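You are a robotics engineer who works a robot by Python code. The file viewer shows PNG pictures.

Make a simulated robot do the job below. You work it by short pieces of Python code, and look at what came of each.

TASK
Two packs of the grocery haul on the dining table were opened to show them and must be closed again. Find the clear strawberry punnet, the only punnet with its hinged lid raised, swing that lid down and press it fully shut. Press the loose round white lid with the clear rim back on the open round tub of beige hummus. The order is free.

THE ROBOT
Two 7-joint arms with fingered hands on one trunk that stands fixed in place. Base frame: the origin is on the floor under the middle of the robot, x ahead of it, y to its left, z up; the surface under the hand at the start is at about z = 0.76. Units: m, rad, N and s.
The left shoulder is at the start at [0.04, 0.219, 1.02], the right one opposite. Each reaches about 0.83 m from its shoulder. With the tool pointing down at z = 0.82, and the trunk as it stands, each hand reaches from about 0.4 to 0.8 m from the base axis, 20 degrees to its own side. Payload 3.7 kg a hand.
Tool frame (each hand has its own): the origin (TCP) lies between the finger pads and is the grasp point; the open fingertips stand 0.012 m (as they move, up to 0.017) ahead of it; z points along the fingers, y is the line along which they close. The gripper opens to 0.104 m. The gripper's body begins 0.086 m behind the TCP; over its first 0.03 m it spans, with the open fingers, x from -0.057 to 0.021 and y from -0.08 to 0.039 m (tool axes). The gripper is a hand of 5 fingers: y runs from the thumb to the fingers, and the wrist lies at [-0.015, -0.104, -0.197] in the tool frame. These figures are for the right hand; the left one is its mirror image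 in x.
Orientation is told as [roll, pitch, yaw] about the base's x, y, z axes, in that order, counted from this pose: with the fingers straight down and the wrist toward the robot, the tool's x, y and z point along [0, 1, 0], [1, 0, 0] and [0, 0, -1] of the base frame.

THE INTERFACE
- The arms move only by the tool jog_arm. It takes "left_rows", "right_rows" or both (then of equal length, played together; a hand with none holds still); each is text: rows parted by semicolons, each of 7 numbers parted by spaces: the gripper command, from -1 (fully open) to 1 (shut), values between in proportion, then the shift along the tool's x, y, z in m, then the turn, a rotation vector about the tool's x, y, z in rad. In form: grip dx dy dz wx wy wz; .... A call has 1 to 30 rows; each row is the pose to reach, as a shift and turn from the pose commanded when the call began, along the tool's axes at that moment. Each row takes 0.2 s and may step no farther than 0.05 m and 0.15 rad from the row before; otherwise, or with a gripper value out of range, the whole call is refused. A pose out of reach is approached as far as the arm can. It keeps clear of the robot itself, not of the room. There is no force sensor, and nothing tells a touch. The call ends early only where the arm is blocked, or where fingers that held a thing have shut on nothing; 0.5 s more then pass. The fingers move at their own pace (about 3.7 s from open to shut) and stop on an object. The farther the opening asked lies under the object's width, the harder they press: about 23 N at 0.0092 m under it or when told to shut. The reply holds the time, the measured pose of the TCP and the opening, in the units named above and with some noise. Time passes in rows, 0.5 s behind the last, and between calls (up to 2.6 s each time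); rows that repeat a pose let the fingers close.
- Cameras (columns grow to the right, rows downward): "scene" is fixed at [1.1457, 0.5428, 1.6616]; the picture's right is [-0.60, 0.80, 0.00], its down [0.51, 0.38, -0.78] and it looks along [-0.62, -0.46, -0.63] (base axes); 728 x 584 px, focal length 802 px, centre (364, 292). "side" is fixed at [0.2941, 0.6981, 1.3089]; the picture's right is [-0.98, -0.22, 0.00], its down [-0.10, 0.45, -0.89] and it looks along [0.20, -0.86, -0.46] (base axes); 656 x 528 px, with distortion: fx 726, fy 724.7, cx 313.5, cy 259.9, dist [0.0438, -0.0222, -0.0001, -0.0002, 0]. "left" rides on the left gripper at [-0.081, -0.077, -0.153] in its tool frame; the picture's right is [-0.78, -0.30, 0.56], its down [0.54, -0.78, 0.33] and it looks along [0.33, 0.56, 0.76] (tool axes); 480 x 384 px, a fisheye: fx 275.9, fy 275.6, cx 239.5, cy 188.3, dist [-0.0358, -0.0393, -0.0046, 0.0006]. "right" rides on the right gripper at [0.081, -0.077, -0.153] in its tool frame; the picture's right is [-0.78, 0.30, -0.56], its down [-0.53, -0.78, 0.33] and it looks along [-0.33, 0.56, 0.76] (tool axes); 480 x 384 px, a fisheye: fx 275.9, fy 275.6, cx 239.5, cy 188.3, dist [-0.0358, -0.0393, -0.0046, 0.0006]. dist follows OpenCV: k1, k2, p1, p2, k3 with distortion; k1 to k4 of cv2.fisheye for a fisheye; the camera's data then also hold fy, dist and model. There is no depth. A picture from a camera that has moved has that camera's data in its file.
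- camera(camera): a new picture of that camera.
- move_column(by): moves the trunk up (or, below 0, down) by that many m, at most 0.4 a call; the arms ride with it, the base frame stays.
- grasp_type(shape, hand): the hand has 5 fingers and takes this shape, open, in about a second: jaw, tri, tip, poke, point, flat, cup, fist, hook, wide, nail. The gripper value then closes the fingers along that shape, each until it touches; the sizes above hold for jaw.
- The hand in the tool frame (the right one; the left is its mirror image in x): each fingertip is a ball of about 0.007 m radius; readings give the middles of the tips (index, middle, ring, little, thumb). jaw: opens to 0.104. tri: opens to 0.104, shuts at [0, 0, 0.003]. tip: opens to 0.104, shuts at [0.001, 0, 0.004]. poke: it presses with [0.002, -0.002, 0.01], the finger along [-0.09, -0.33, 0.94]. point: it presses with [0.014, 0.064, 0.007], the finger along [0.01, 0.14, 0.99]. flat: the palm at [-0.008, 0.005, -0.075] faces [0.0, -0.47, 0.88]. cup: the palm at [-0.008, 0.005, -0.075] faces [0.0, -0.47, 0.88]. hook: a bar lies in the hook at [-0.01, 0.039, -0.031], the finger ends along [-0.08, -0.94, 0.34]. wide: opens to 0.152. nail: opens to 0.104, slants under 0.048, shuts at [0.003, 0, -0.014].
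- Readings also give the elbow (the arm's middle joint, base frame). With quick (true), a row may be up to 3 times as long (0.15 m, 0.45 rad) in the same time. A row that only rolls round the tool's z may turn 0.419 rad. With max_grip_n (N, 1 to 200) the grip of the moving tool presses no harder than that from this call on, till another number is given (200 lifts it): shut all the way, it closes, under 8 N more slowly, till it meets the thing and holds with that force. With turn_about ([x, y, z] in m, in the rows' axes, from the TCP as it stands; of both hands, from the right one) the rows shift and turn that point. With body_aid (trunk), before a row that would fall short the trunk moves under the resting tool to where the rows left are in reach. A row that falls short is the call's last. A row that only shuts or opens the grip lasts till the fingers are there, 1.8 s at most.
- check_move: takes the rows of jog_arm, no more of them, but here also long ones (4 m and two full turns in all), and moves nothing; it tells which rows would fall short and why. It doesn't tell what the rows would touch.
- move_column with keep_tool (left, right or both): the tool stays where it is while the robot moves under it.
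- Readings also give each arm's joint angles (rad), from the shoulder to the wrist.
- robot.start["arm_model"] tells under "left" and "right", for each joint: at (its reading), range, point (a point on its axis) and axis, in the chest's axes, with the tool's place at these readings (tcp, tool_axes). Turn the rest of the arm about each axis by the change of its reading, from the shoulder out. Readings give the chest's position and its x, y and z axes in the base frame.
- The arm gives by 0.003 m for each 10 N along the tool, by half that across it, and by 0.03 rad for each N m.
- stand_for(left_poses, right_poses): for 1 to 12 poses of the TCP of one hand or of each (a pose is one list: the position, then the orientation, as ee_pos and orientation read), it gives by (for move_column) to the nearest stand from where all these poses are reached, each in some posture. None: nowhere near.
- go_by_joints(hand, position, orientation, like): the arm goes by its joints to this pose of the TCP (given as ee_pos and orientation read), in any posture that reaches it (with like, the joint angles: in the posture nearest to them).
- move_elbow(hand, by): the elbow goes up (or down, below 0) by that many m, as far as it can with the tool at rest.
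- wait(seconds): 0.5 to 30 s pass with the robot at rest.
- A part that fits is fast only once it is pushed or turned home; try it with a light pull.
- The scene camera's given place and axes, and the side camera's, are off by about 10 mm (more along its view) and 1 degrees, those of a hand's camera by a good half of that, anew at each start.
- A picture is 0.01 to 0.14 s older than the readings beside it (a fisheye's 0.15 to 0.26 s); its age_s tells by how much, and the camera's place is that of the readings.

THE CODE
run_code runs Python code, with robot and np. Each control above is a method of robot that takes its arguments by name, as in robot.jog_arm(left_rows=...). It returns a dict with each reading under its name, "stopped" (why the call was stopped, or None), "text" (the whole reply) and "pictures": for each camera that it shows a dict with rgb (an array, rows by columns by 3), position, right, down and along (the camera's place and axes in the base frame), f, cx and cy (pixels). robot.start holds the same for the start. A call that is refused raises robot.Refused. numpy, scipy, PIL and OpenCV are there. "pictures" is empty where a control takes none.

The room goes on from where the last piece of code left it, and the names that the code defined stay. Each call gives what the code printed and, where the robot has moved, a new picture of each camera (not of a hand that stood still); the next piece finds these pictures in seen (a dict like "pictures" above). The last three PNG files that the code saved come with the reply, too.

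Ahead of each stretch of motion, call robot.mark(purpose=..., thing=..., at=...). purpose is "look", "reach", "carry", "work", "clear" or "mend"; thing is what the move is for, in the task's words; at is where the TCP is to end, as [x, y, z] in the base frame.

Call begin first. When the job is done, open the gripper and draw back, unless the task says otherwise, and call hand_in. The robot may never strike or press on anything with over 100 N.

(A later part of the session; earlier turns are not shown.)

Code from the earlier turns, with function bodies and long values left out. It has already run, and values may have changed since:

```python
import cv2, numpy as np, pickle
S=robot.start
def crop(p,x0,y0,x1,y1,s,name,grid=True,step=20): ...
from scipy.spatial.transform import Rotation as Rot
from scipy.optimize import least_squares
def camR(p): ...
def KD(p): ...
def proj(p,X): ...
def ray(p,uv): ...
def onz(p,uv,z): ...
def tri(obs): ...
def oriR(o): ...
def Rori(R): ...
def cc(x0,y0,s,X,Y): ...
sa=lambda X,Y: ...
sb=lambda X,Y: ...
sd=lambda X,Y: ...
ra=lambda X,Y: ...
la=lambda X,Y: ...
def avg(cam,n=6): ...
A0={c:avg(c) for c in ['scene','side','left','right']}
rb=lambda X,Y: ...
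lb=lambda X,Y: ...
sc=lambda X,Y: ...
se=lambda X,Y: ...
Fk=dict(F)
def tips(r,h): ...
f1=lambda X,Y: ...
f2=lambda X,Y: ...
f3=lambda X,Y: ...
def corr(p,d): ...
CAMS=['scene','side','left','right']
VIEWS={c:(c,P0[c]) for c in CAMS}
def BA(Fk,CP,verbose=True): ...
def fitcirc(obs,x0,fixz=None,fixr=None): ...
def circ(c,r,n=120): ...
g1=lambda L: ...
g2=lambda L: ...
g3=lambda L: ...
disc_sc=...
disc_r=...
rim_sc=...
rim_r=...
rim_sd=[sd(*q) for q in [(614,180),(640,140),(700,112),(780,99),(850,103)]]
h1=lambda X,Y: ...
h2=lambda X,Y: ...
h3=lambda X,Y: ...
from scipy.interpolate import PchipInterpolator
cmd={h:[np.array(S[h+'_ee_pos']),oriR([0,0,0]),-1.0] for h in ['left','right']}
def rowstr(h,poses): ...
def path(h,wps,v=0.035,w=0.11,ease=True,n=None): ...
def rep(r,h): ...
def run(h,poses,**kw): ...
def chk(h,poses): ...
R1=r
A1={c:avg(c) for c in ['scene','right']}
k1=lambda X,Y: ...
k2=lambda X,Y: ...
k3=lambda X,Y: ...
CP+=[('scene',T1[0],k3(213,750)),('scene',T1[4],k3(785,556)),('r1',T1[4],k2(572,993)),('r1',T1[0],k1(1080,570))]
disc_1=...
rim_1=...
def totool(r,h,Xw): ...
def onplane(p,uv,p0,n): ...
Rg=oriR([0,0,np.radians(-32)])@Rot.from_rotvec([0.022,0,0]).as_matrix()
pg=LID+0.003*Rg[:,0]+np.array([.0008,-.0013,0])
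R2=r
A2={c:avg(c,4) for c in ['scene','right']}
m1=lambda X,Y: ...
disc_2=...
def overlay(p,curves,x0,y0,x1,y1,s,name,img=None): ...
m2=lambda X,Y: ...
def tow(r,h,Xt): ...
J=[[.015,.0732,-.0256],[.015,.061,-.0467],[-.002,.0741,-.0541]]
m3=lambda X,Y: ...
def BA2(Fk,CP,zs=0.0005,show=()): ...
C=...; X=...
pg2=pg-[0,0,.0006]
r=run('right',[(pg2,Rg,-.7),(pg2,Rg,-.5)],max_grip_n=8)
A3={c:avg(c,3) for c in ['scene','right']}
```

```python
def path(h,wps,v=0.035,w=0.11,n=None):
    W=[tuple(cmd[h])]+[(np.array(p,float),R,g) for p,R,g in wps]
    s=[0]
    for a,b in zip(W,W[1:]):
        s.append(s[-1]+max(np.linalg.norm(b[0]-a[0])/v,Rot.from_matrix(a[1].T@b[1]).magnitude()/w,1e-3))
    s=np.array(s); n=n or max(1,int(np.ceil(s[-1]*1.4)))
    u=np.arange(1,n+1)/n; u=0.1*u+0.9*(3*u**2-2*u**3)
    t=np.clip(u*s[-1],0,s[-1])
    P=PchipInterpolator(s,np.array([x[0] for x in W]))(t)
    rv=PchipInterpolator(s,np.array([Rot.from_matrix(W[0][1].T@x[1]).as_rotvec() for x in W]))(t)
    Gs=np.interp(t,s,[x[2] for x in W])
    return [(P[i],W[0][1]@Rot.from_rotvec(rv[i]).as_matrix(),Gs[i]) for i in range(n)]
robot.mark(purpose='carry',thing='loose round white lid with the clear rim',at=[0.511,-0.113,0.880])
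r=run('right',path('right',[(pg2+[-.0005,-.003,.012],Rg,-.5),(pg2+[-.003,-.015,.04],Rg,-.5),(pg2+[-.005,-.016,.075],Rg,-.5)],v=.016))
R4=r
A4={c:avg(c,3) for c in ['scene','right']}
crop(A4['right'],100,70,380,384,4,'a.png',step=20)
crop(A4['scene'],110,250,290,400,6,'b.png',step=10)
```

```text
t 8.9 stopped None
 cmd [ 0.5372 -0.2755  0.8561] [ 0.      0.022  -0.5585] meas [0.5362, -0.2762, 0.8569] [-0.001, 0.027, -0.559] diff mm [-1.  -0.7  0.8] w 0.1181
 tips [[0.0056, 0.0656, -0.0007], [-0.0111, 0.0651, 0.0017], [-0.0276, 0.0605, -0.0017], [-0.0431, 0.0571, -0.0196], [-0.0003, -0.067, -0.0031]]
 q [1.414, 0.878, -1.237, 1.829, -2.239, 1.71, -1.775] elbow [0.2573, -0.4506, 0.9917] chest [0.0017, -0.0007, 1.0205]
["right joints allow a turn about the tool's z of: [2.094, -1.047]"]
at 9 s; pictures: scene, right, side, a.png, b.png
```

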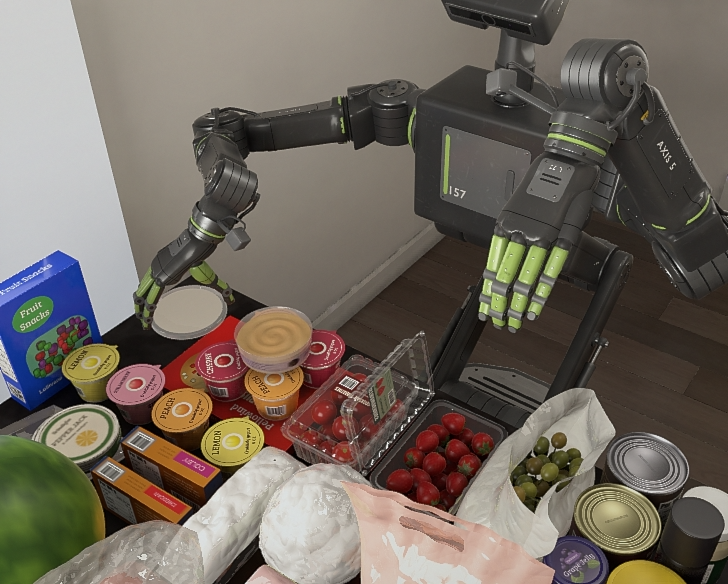

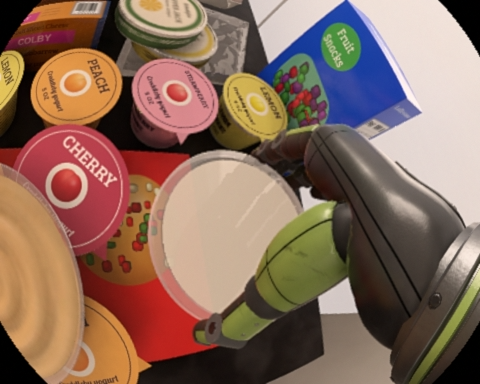

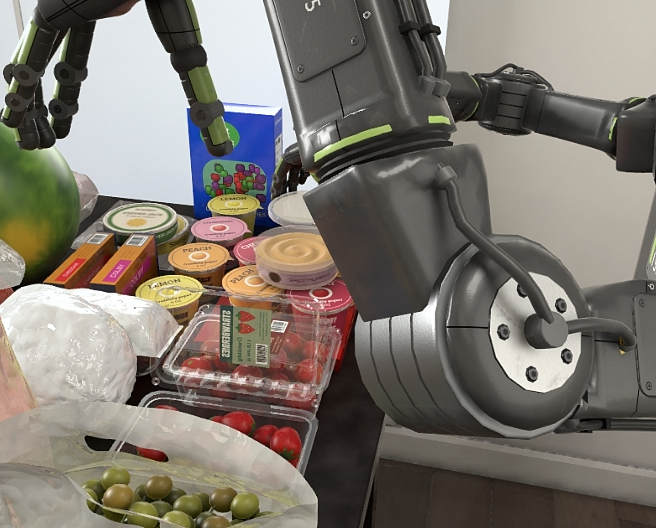

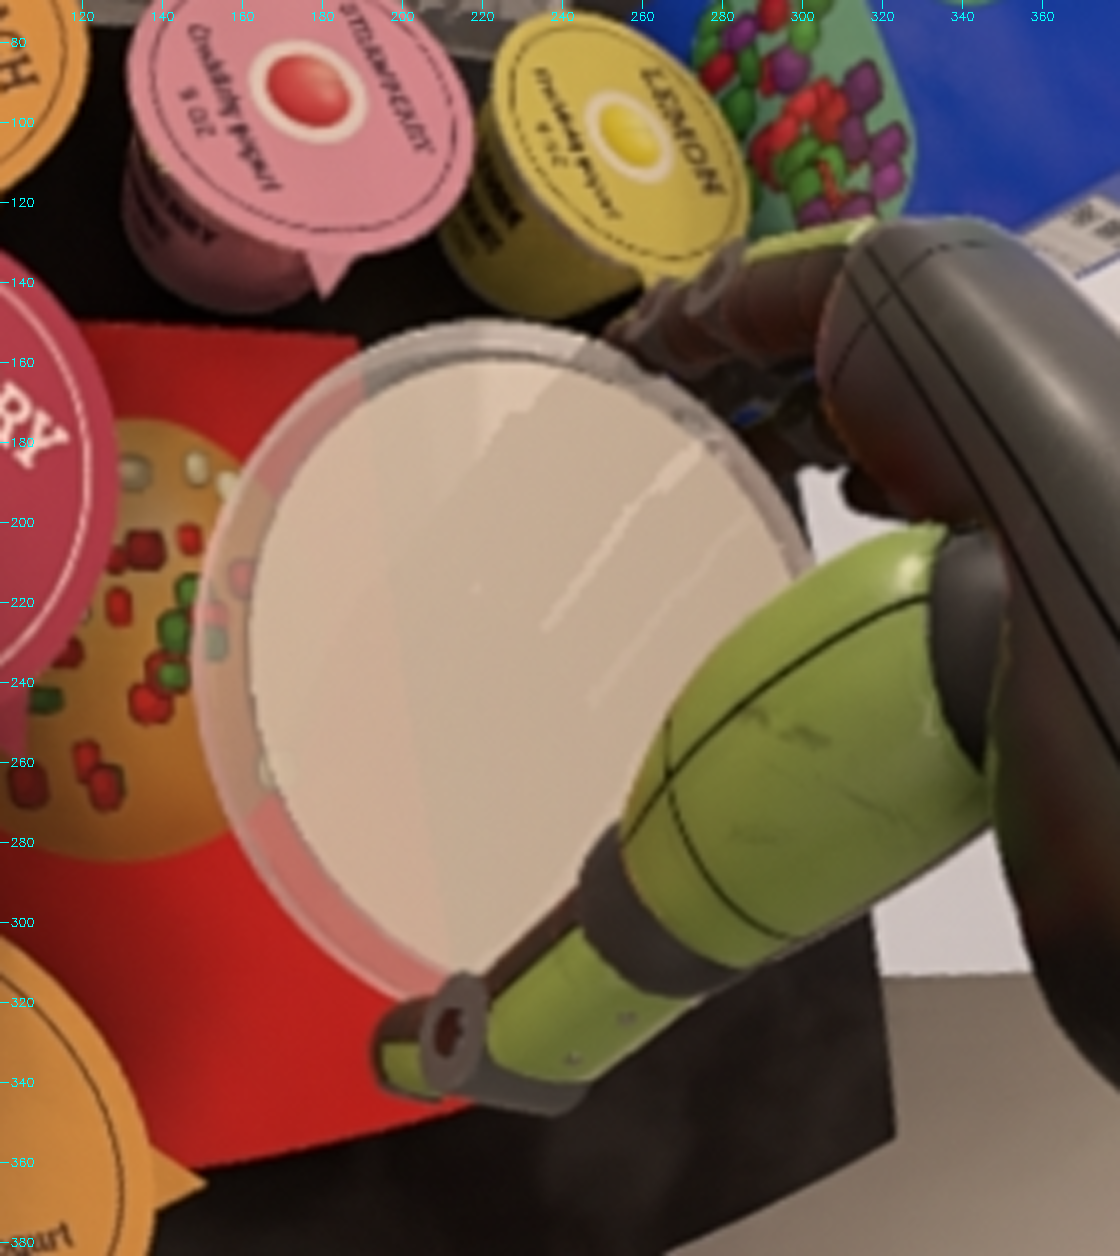

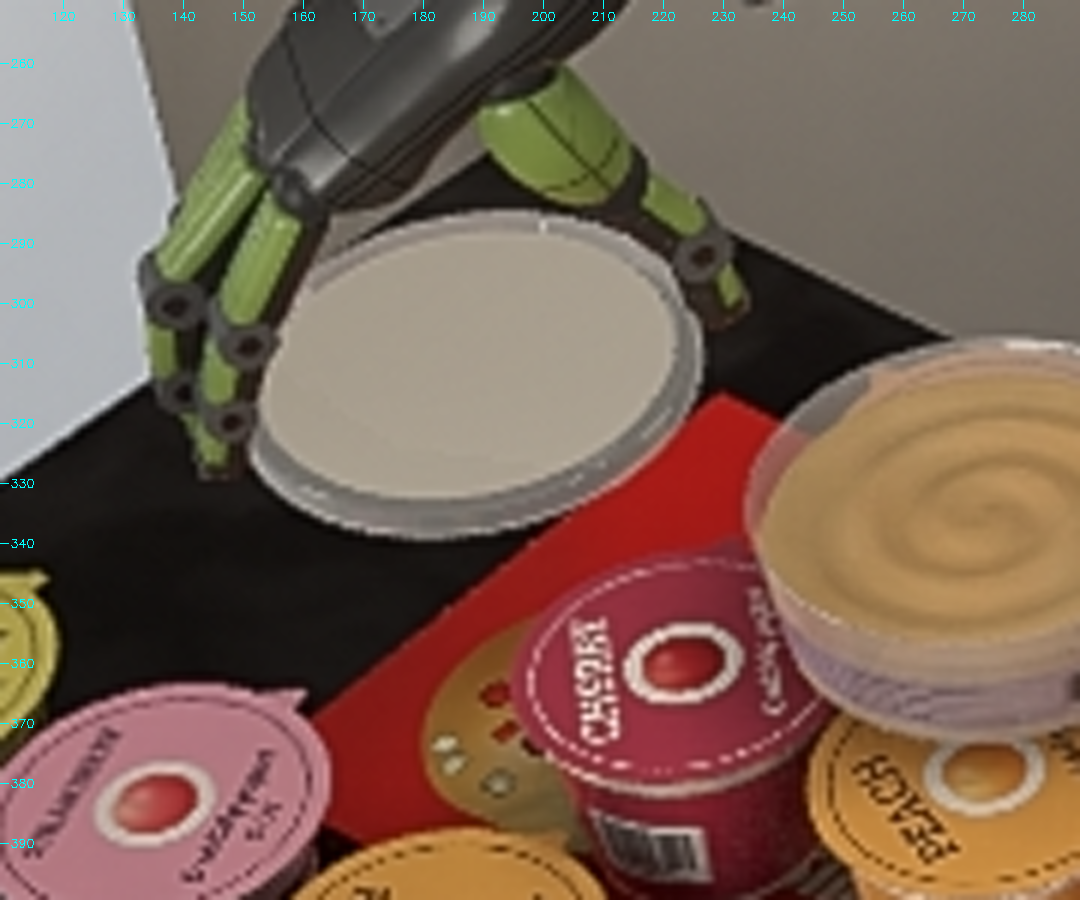

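```python
VIEWS['r3']=('right',A3['right']); del VIEWS['r2']
# carry the r2 features over to the settled picture by local matching
def match(imA,imB,uv,w=12):
    a=cv2.cvtColor(imA,cv2.COLOR_RGB2GRAY); b=cv2.cvtColor(imB,cv2.COLOR_RGB2GRAY)
    q,st,_=cv2.calcOpticalFlowPyrLK(a,b,np.float32([uv]),None,winSize=(2*w+1,2*w+1),maxLevel=2); return tuple(q[0].astype(float))
for n in Fk:
    if 'r2' in Fk[n]:
        uv=Fk[n].pop('r2'); Fk[n]['r3']=match(A2['right']['rgb'],A3['right']['rgb'],uv,{'cherry1':38,'peachT':22,'straw':18}.get(n,10)); print(n,uv,Fk[n]['r3'])
D,C,X=BA2(Fk,CP,.0007,['boxc','boxc2','cherry1','straw'])
def circ3(x,r,ang,dz=0):
    Rn=Rot.from_rotvec([x[3],x[4],0]).as_matrix()
    return np.array(x[:3])+np.c_[r*np.cos(ang),r*np.sin(ang),0*ang+dz]@Rn.T
from scipy.ndimage import map_coordinates, gaussian_filter
def edges(p,img,x,r,ang,rng=3,sign=-1,dz=0,thr=3):
    g=img.astype(float).mean(2); u=proj(p,circ3(x,r,ang,dz)); t=proj(p,circ3(x,r,ang+.01,dz))-u; o=proj(p,circ3(x,r*1.02,ang,dz))-u
    nrm=np.c_[t[:,1],-t[:,0]]; nrm/=np.linalg.norm(nrm,axis=1)[:,None]; nrm*=np.sign((nrm*o).sum(1))[:,None]
    s=np.arange(-rng,rng+.01,.1); out=[]
    for a,n in zip(u,nrm):
        tt=np.array([-n[1],n[0]])
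        pr=np.mean([map_coordinates(g,[(a+k*tt)[1]+s*n[1],(a+k*tt)[0]+s*n[0]],order=3,mode='nearest') for k in(-1,0,1)],0)
        d=np.gradient(pr,s)*sign; i=d.argmax()
        if d[i]>thr and 0<i<len(s)-1: out.append(a+s[i]*n)
    return np.array(out)
def fit3(obs,x0,r=None,level=False):
    def res(x):
        n=Rot.from_rotvec([x[3],x[4],0]).as_matrix()[:,2]; rr=x[5] if r is None else r
        e=np.concatenate([(np.linalg.norm(onplane(p,uv,x[:3],n)-x[:3],axis=1)-rr) for p,uv in obs])*1000
        return np.r_[e,x[3:5]*(1e4 if level else 0)]
    s=least_squares(res,x0,x_scale=.01,loss='soft_l1',f_scale=.4); return s.x,np.round(np.median(np.abs(s.fun)),2)
c4=corr(A4['right'],D['right']); n1=lambda X,Y:cc(110,250,6,X,Y)
d4r=[m1(*q) for q in [(500,355),(400,382),(320,445),(268,530),(249,640),(265,750),(310,850),(380,930),(450,972),(600,377),(690,440),(750,510),(785,575)]]
d4s=[n1(*q) for q in [(500,233),(400,250),(320,290),(262,410),(310,468),(420,498),(540,478),(630,420),(675,340),(650,280),(590,245)]]
x,e=fit3([(c4,d4r),(C['scene'],d4s)],[.536,-.276,.86,0,0,.054]); print(x,e)
ang=np.linspace(0,2*np.pi,72,endpoint=False)
for it in range(2):
    er=edges(c4,A4['right']['rgb'],x,x[5],ang,2.5); es=edges(C['scene'],A4['scene']['rgb'],x,x[5],ang,1.5)
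    er=np.array([u for u in er if (u[0]-296)*(311-214)-(u[1]-214)*(213-296)<0]); es=np.array([u for u in es if not(u[0]<163 and u[1]<319)])
    x,e=fit3([(c4,er),(C['scene'],es)],x); print(x,e,len(er),len(es))
print('hand only',fit3([(c4,er)],x,r=x[5]),'scene only',fit3([(C['scene'],es)],x,r=x[5]))
print('in tool',totool(R4,'right',x[:3])); xl4=x
# same method on the resting lid as a check of the tilt bias
x0=np.array([.5397,-.2609,.7853,0,0,.054])
e0=edges(C['right'],A0['right']['rgb'],x0,.054,ang,1.5); e1=edges(C['r1'],A1['right']['rgb'],x0,.054,ang,2); e1=np.array([u for u in e1 if not(u[0]<163 and u[1]<238)])
es0=edges(C['scene'],A0['scene']['rgb'],x0,.054,ang,1.5); es0=np.array([u for u in es0 if not(u[0]>195 and u[1]>338)])
print('rest',fit3([(C['right'],e0),(C['r1'],e1),(C['scene'],es0)],x0),fit3([(C['scene'],es0)],x0,r=x[5]),fit3([(C['r1'],e1)],x0,r=x[5]))
overlay(c4,[circ3(x,x[5],ang),circ3(x,.0615,ang),circ3(x,.0615,ang,-.007)],130,130,330,340,5,'a.png')
overlay(C['scene'],[circ3(x,x[5],ang),circ3(x,.0615,ang),circ3(x,.0615,ang,-.007),circ([.5089,-.115,.8796],.0583)],140,275,320,380,6,'b.png',img=A4['scene']['rgb'])
print('rim',fitcirc([(C['scene'],rim_sc),(C['right'],rim_r),(C['side'],rim_sd),(C['r1'],rim_1)],[.53,-.12,.88,.05])[0])
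```

```text
peachT (109.83333333333333, 25.166666666666668) (np.float64(110.53636169433594), np.float64(20.661584854125977))
cherry1 (101.83333333333333, 139.5) (np.float64(102.66092681884766), np.float64(135.0548858642578))
straw (234.16666666666666, 51.166666666666664) (np.float64(236.32406616210938), np.float64(47.2659912109375))
lemon2 (312.1666666666667, 76.83333333333333) (np.float64(314.5499267578125), np.float64(73.8711166381836))
strawtab (246.25, 109.25) (np.float64(248.77304077148438), np.float64(105.66918182373047))
boxc (286.75, 358.25) (np.float64(288.906005859375), np.float64(358.0226745605469))
boxc2 (243.75, 127.25) (np.float64(245.7394561767578), np.float64(124.11241149902344))
cost 48.56703658885414
{'scene': array([ 0.0052, -0.0004, -0.007 ,  0.0156, -0.013 ,  0.0161]), 'side': array([-0.0072,  0.0039, -0.001 , -0.0072, -0.0013, -0.0132]), 'left': array([-0.006 , -0.0023, -0.0032,  0.0173,  0.0022, -0.0017]), 'right': array([ 0.0005,  0.0047,  0.0076, -0.002 , -0.0006, -0.0027])}
{'left': array([ 0.0002, -0.0002,  0.    ,  0.0018,  0.0006, -0.0004]), 'right': array([-0.0002,  0.0002, -0.0001,  0.0006, -0.0021, -0.0006]), 'r1': array([ 0.0002, -0.0002, -0.0003, -0.0001,  0.0004,  0.0004]), 'r3': array([-0.0003,  0.0002,  0.0004, -0.0009,  0.0008,  0.0001])}
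{'boxc': array([ 0.4407, -0.2886,  0.7796]), 'boxc2': array([ 0.6284, -0.2818,  0.78  ]), 'cherry1': array([ 0.5708, -0.165 ,  0.8393]), 'straw': array([ 0.671 , -0.2546,  0.8186])}
[ 0.5325 -0.2784  0.858  -0.0097  0.0044  0.0547] 0.24
[ 0.5326 -0.2789  0.8577 -0.0206  0.0082  0.0547] 0.28 45 61
[ 0.5325 -0.2789  0.8576 -0.0204  0.0074  0.0547] 0.27 45 61
hand only (array([ 0.5326, -0.2787,  0.8579, -0.0457,  0.0362,  0.0547]), np.float64(0.09)) scene only (array([ 0.5331, -0.2785,  0.8583, -0.0177,  0.0066,  0.0547]), np.float64(0.16))
in tool [[-0.0043 -0.0017 -0.0007]]
rest (array([ 0.5398, -0.2607,  0.7856, -0.0025, -0.002 ,  0.054 ]), np.float64(0.27)) (array([ 0.53  , -0.2744,  0.7713,  0.0029,  0.007 ,  0.054 ]), np.float64(0.17)) (array([ 0.5405, -0.2619,  0.7832, -0.0004,  0.0002,  0.054 ]), np.float64(0.1))
rim [ 0.509  -0.115   0.8796  0.0583]
at 9 s; pictures: a.png, b.png
```

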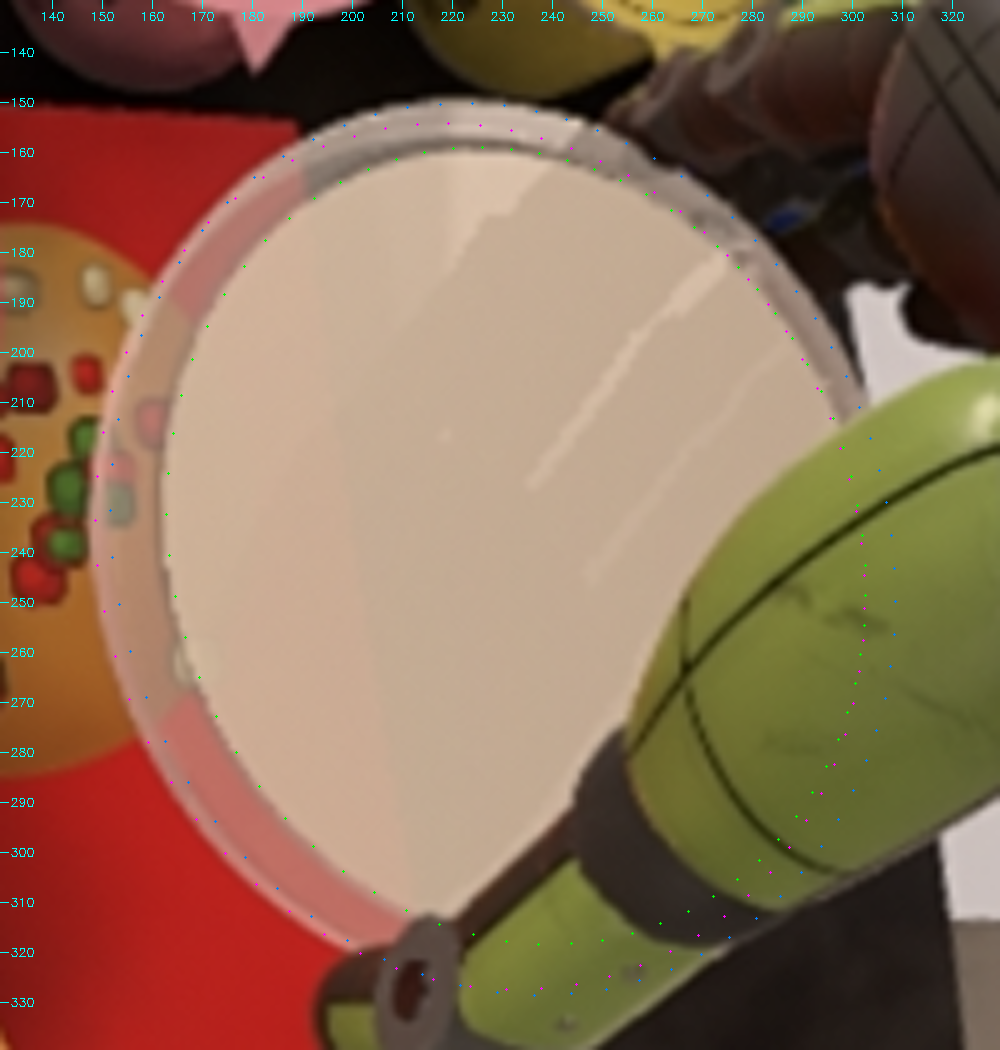

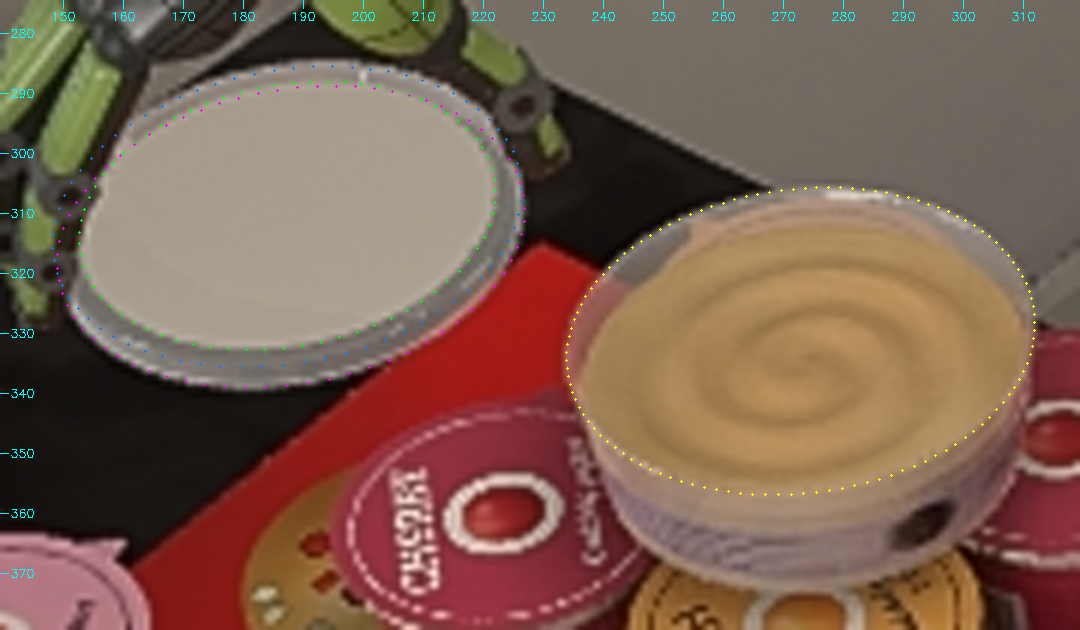

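```python
TUB=np.array([.509,-.115,.8796])
Rp=Rot.from_rotvec([.024,-.011,0]).as_matrix()@Rg
lid_t=np.array([-.0043,-.0017,-.0007])
off=np.array([-.001,-.0003,.0005])
pp=TUB+[0,0,.016]-Rp@lid_t-off
p0=cmd['right'][0]
poses=path('right',[([.533,-.258,.902],Rg,-.5),([.522,-.185,.916],Rp,-.5),(pp+[.001,-.008,.011],Rp,-.5),(pp,Rp,-.5)],v=.024)
print(np.array([q[0] for q in poses]))
r=run('right',poses); R5=r
A5={c:avg(c,4) for c in ['scene','right','side']}
crop(A5['right'],100,100,380,384,4,'a.png',step=20)
crop(A5['scene'],210,275,340,385,8,'b.png',step=10)
crop(A5['side'],220,190,360,305,8,'c.png',step=10)
```

```text
[[ 0.5369 -0.2747  0.8626]
 [ 0.536  -0.2718  0.8764]
 [ 0.5345 -0.2654  0.893 ]
 [ 0.5324 -0.2551  0.9037]
 [ 0.5291 -0.2356  0.9101]
 [ 0.5252 -0.2088  0.9146]
 [ 0.5217 -0.1828  0.916 ]
 [ 0.5189 -0.1584  0.9144]
 [ 0.5166 -0.137   0.9108]
 [ 0.515  -0.1224  0.9065]
 [ 0.5141 -0.1148  0.8996]
 [ 0.5137 -0.1119  0.8945]]
t 12.2 stopped None
 cmd [ 0.5137 -0.1119  0.8945] [ 0.0262  0.0254 -0.5579] meas [0.5123, -0.1108, 0.896] [0.024, 0.032, -0.558] diff mm [-1.4  1.1  1.5] w 0.1172
 tips [[0.0056, 0.0656, -0.0007], [-0.0109, 0.064, 0.003], [-0.0282, 0.061, -0.0005], [-0.0431, 0.0571, -0.0196], [0.0006, -0.0678, -0.0031]]
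 q [1.751, 0.499, -1.538, 1.803, -1.998, 1.785, -1.354] elbow [0.3223, -0.3525, 1.0725] chest [0.0019, -0.0, 1.0188]
["right joints allow a turn about the tool's z of: [2.094, -1.396]"]
at 12 s; pictures: scene, right, side, a.png, b.png, c.png
```

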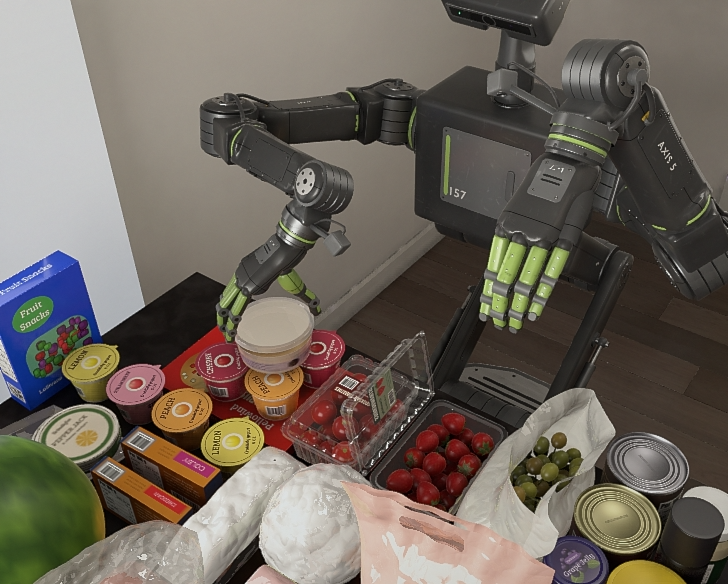

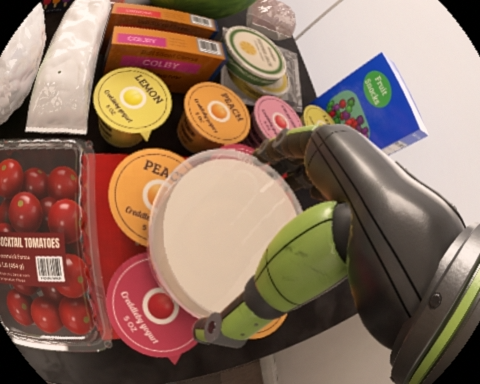

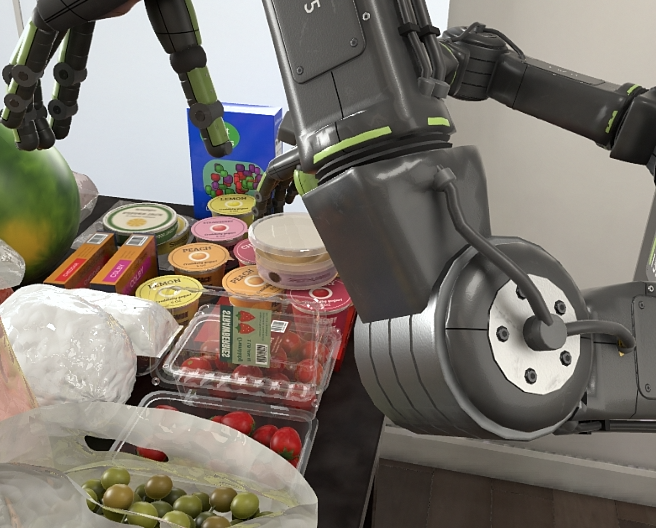

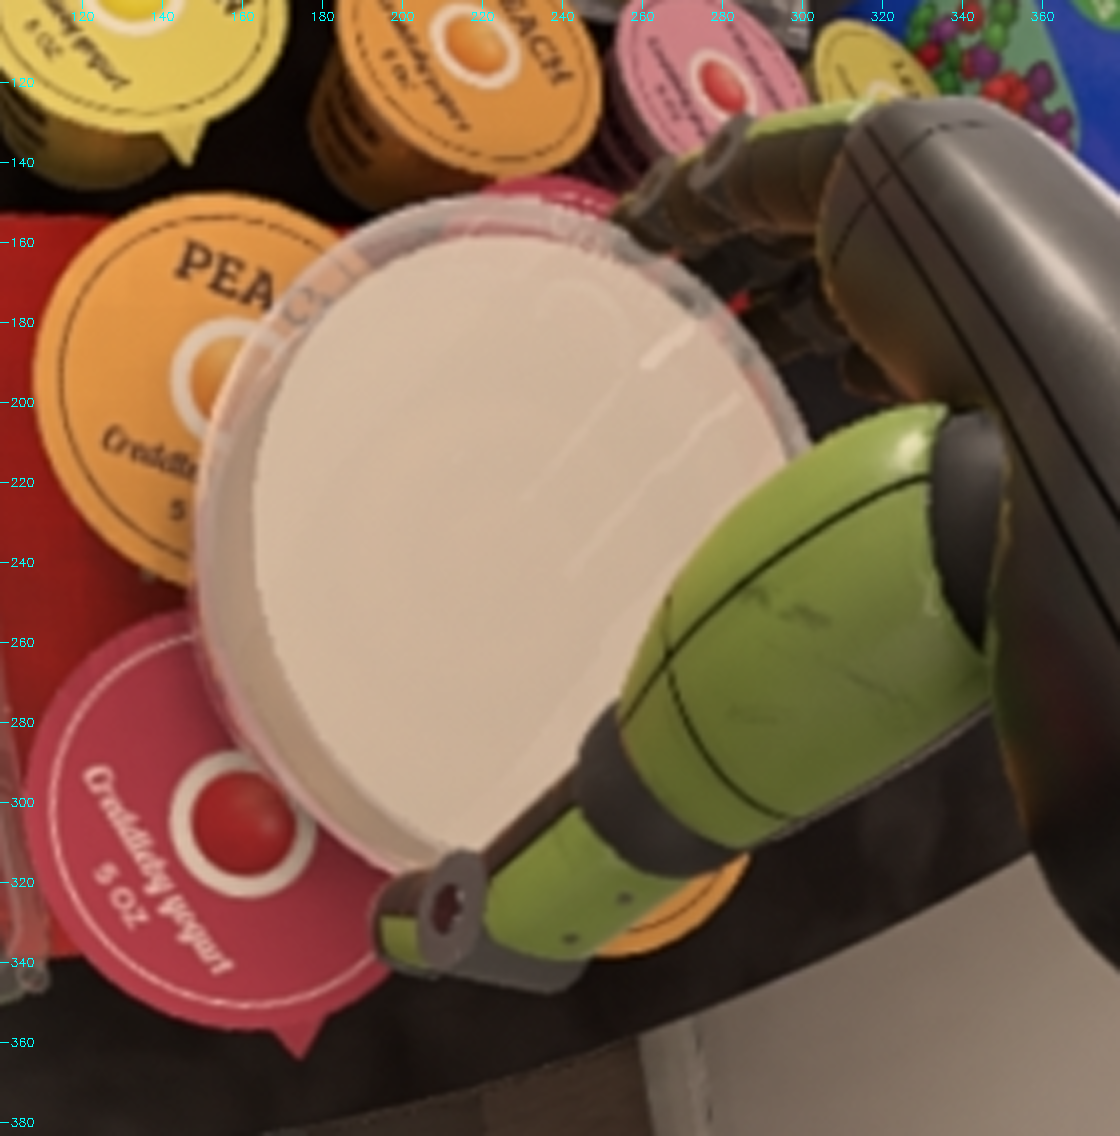

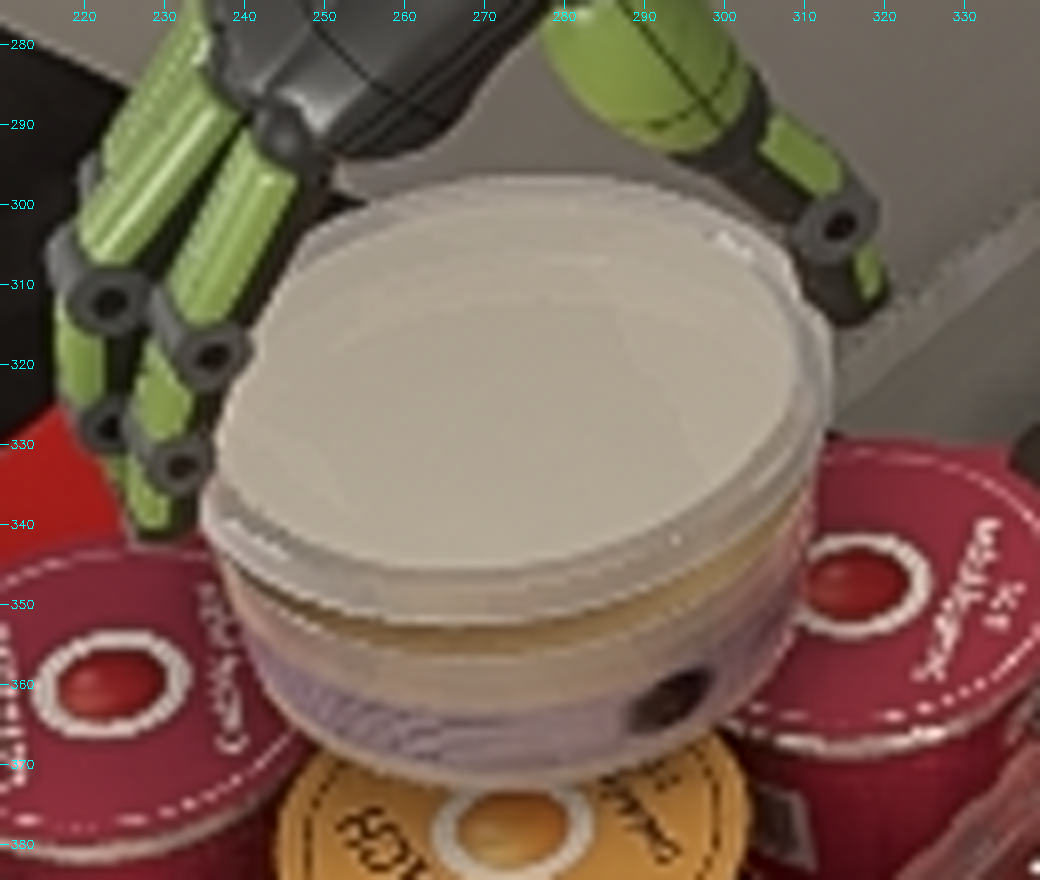

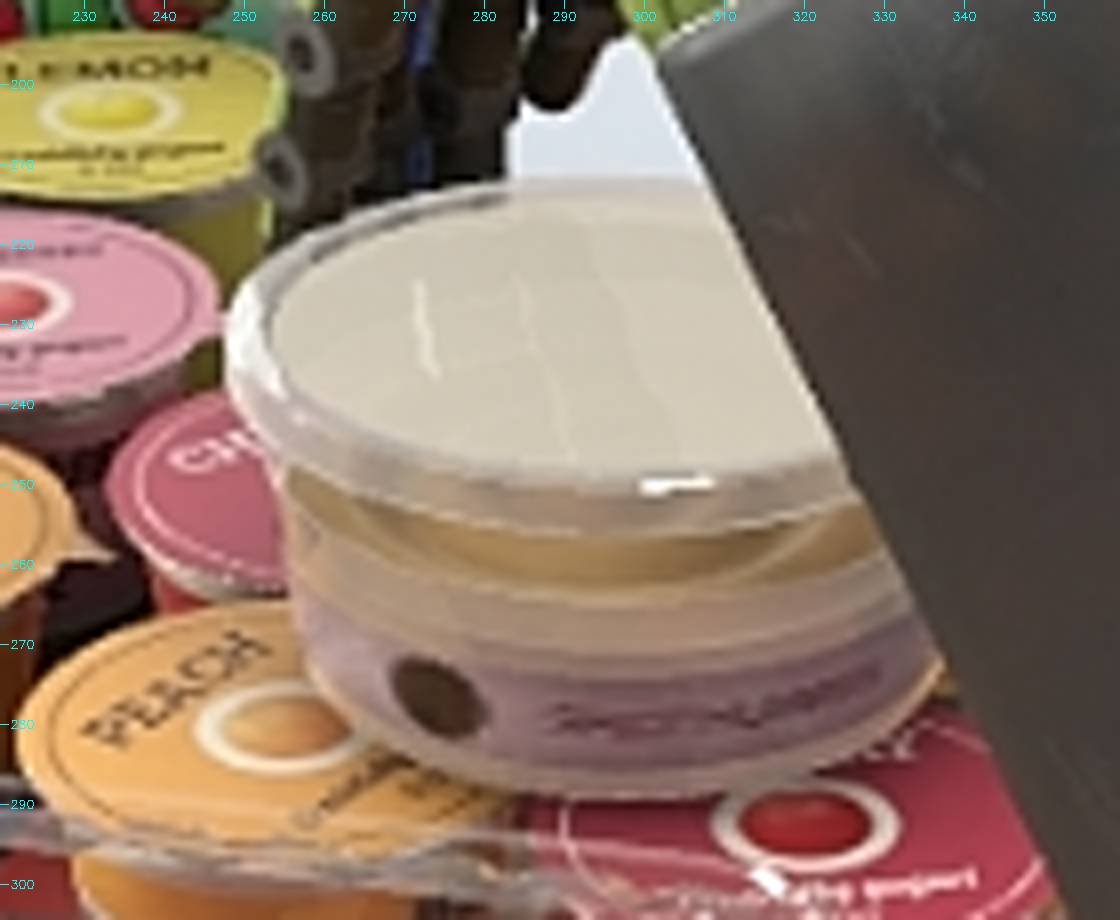

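```python
c5=corr(A5['right'],D['right'])
x=np.r_[tow(R5,'right',lid_t)[0],0,0,.0546]; print('pred',x)
q1=lambda X,Y:cc(210,275,8,X,Y); q2=lambda X,Y:cc(220,190,8,X,Y)
for it in range(2):
    er=edges(c5,A5['right']['rgb'],x,x[5],ang,2.5,thr=5); es=edges(C['scene'],A5['scene']['rgb'],x,x[5],ang,1.5,thr=6); ed=edges(C['side'],A5['side']['rgb'],x,x[5],ang,1.5,thr=5)
    er=np.array([u for u in er if (u[0]-296)*(311-214)-(u[1]-214)*(213-296)<0]); es=np.array([u for u in es if not(u[0]<248 and u[1]<331)]); ed=np.array([u for u in ed if u[0]<298])
    x,e=fit3([(c5,er),(C['scene'],es),(C['side'],ed)],x); print(x,e,len(er),len(es),len(ed))
print('fixed only',fit3([(C['scene'],es),(C['side'],ed)],x))
# outline of the lid: top edge at the back, bottom edge in front
top_s=[q1(*q) for q in [(320,228),(400,193),(480,178),(560,175),(640,183),(720,207),(780,245)]]; bot_s=[q1(*q) for q in [(215,540),(280,587),(360,615),(450,626),(550,618),(650,588),(740,537),(800,478)]]
top_d=[q2(*q) for q in [(240,290),(300,238),(400,200),(500,183),(600,178),(690,182)]]; bot_d=[q2(*q) for q in [(300,465),(400,505),(500,529),(600,539),(700,536),(780,523),(850,499)]]
rim_d2=[q2(*q) for q in [(300,502),(380,551),(480,581),(600,596),(720,594),(820,577),(880,556)]]
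xt,e=fit3([(C['scene'],rim_sc),(C['right'],rim_r),(C['side'],rim_sd+rim_d2),(C['r1'],rim_1)],[.509,-.115,.88,0,0,.058]); print('tub',xt,e)
print('tub fixed only',fit3([(C['scene'],rim_sc),(C['side'],rim_sd+rim_d2)],[.509,-.115,.88,0,0,.058]))
def reso(y):
    n=Rot.from_rotvec([y[3],y[4],0]).as_matrix()[:,2]; o=[]
    for p,uv,dz in [(C['scene'],top_s,0),(C['side'],top_d,0),(C['scene'],bot_s,-y[5]),(C['side'],bot_d,-y[5])]:
        c=y[:3]+dz*n; o+=list(np.linalg.norm(onplane(p,uv,c,n)-c,axis=1)-.0612)
    return np.array(o)*1000
s=least_squares(reso,np.r_[x[:5],.007],x_scale=.01); print('outline',s.x,np.round(s.fun,1))
cur=[circ3(x,x[5],ang),circ3(x,.0612,ang),circ3(x,.0612,ang,-.007),circ3(xt,xt[5],ang)]
overlay(C['scene'],cur,210,275,340,385,8,'b.png',img=A5['scene']['rgb'])
overlay(C['side'],cur,220,190,360,305,8,'c.png',img=A5['side']['rgb'])
xl5=x
```

```text
pred [ 0.5086 -0.1136  0.8967  0.      0.      0.0546]
[ 0.5094 -0.1146  0.897   0.0188 -0.0225  0.0551] 0.41 22 59 23
[ 0.5097 -0.1147  0.8971  0.0257 -0.0265  0.0551] 0.35 45 57 37
fixed only (array([ 0.5099, -0.1141,  0.8973,  0.0287, -0.0274,  0.0551]), np.float64(0.39))
tub [ 0.5091 -0.115   0.8798 -0.0026  0.0074  0.058 ] 0.48
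tub fixed only (array([ 0.5088, -0.115 ,  0.8798, -0.0007,  0.0063,  0.0582]), np.float64(0.4))
outline [ 0.5108 -0.1125  0.8999  0.0303 -0.0067  0.0078] [-0.7  0.5  0.  -0.3 -0.1  0.4  0.4  0.   0.1  0.2 -0.1 -0.2  0.1 -0.1 -0.1  0.1  0.3  0.3 -0.2 -0.5 -0.4 -0.3 -0.8  0.1  0.8  0.9  0.3 -1.4]
at 12 s; pictures: b.png, c.png
```

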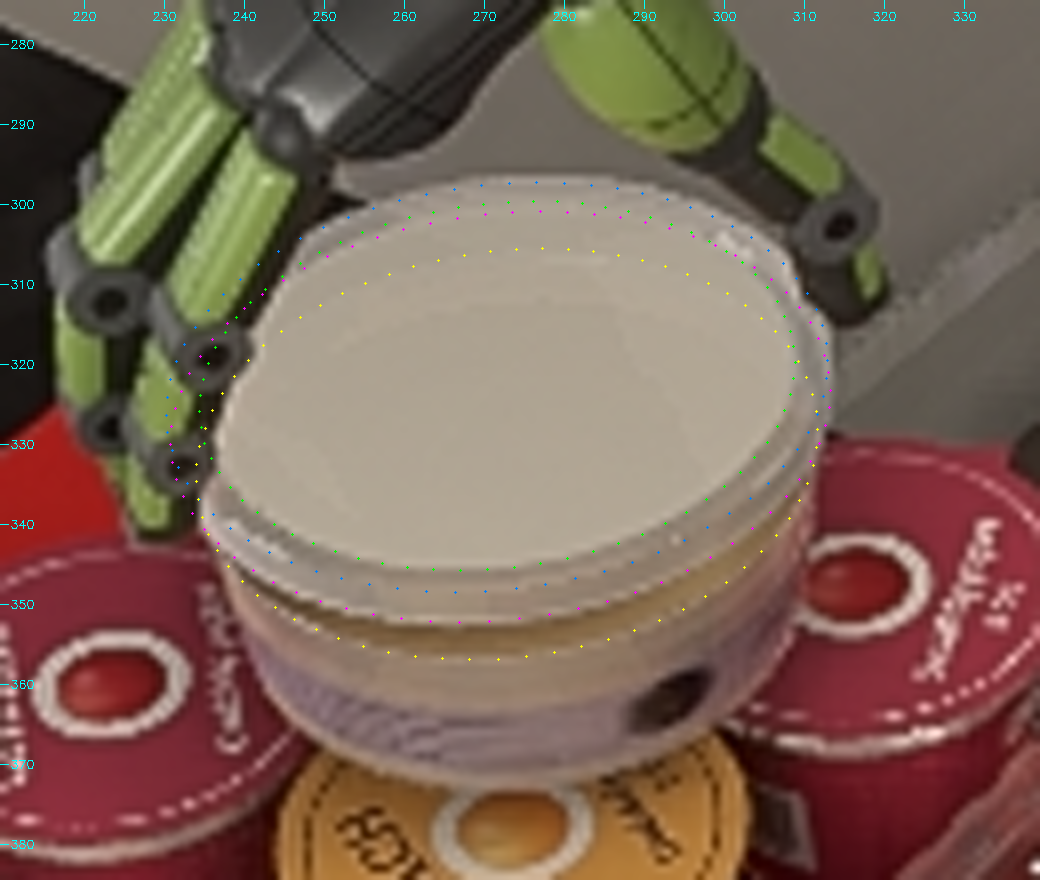

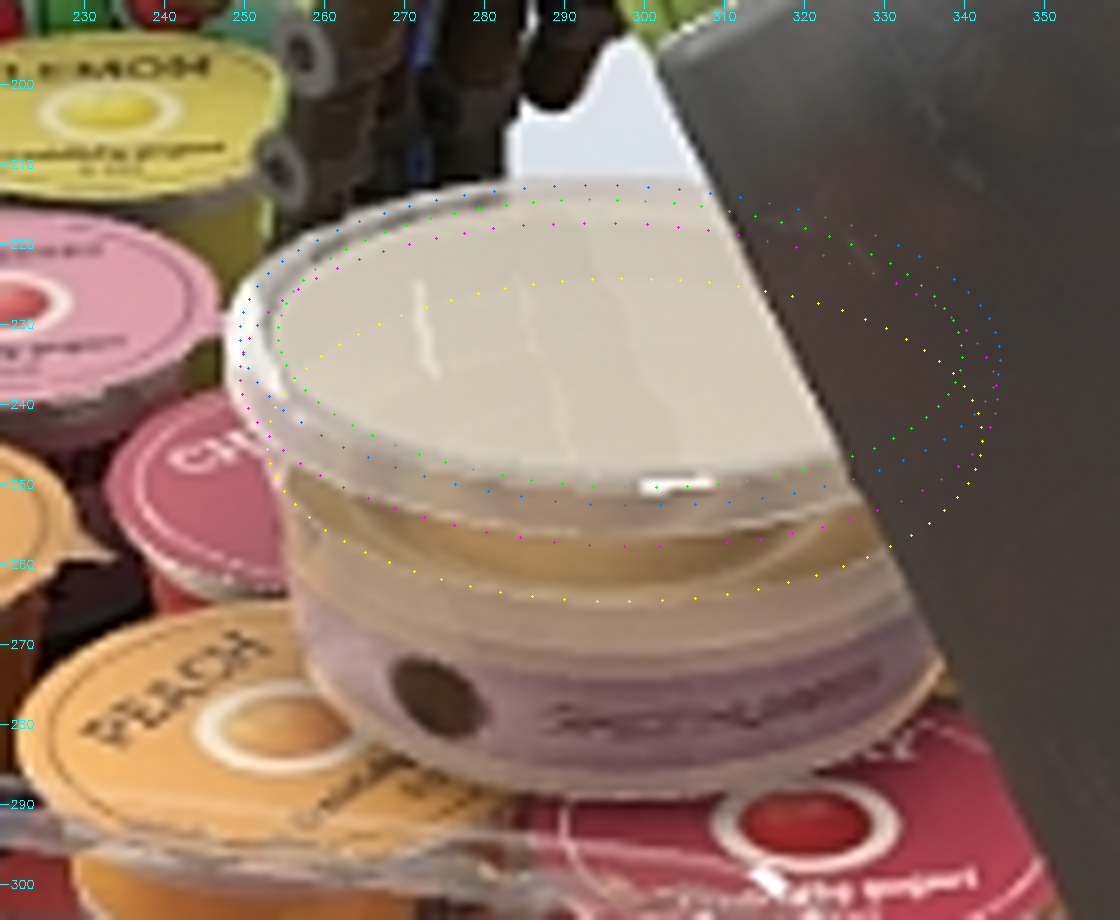

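```python
Rq=Rot.from_rotvec([-.019,.012,0]).as_matrix()@Rp
pq=pp+[-.0007,-.0006,-.0155]
r=run('right',path('right',[(pq+[0,0,.008],Rq,-.5),(pq,Rq,-.5)],v=.005)); R6=r
A6={c:avg(c,4) for c in ['scene','right','side']}
crop(A6['right'],100,100,380,384,4,'a.png',step=20)
crop(A6['scene'],210,275,340,385,8,'b.png',step=10)
crop(A6['side'],220,190,360,305,8,'c.png',step=10)
```

```text
t 13.7 stopped None
 cmd [ 0.513  -0.1125  0.879 ] [ 0.0037  0.0255 -0.5585] meas [0.512, -0.1124, 0.8812] [0.004, 0.026, -0.559] diff mm [-1.   0.1  2.2] w 0.1157
 tips [[0.0054, 0.0661, -0.0005], [-0.011, 0.0652, 0.0011], [-0.0282, 0.061, -0.0005], [-0.0431, 0.0571, -0.0196], [0.0003, -0.0668, -0.0022]]
 q [1.73, 0.494, -1.564, 1.806, -2.021, 1.782, -1.344] elbow [0.3261, -0.3524, 1.0651] chest [0.0015, 0.0001, 1.0189]
["right joints allow a turn about the tool's z of: [2.094, -1.396]"]
at 14 s; pictures: scene, right, side, a.png, b.png, c.png
```

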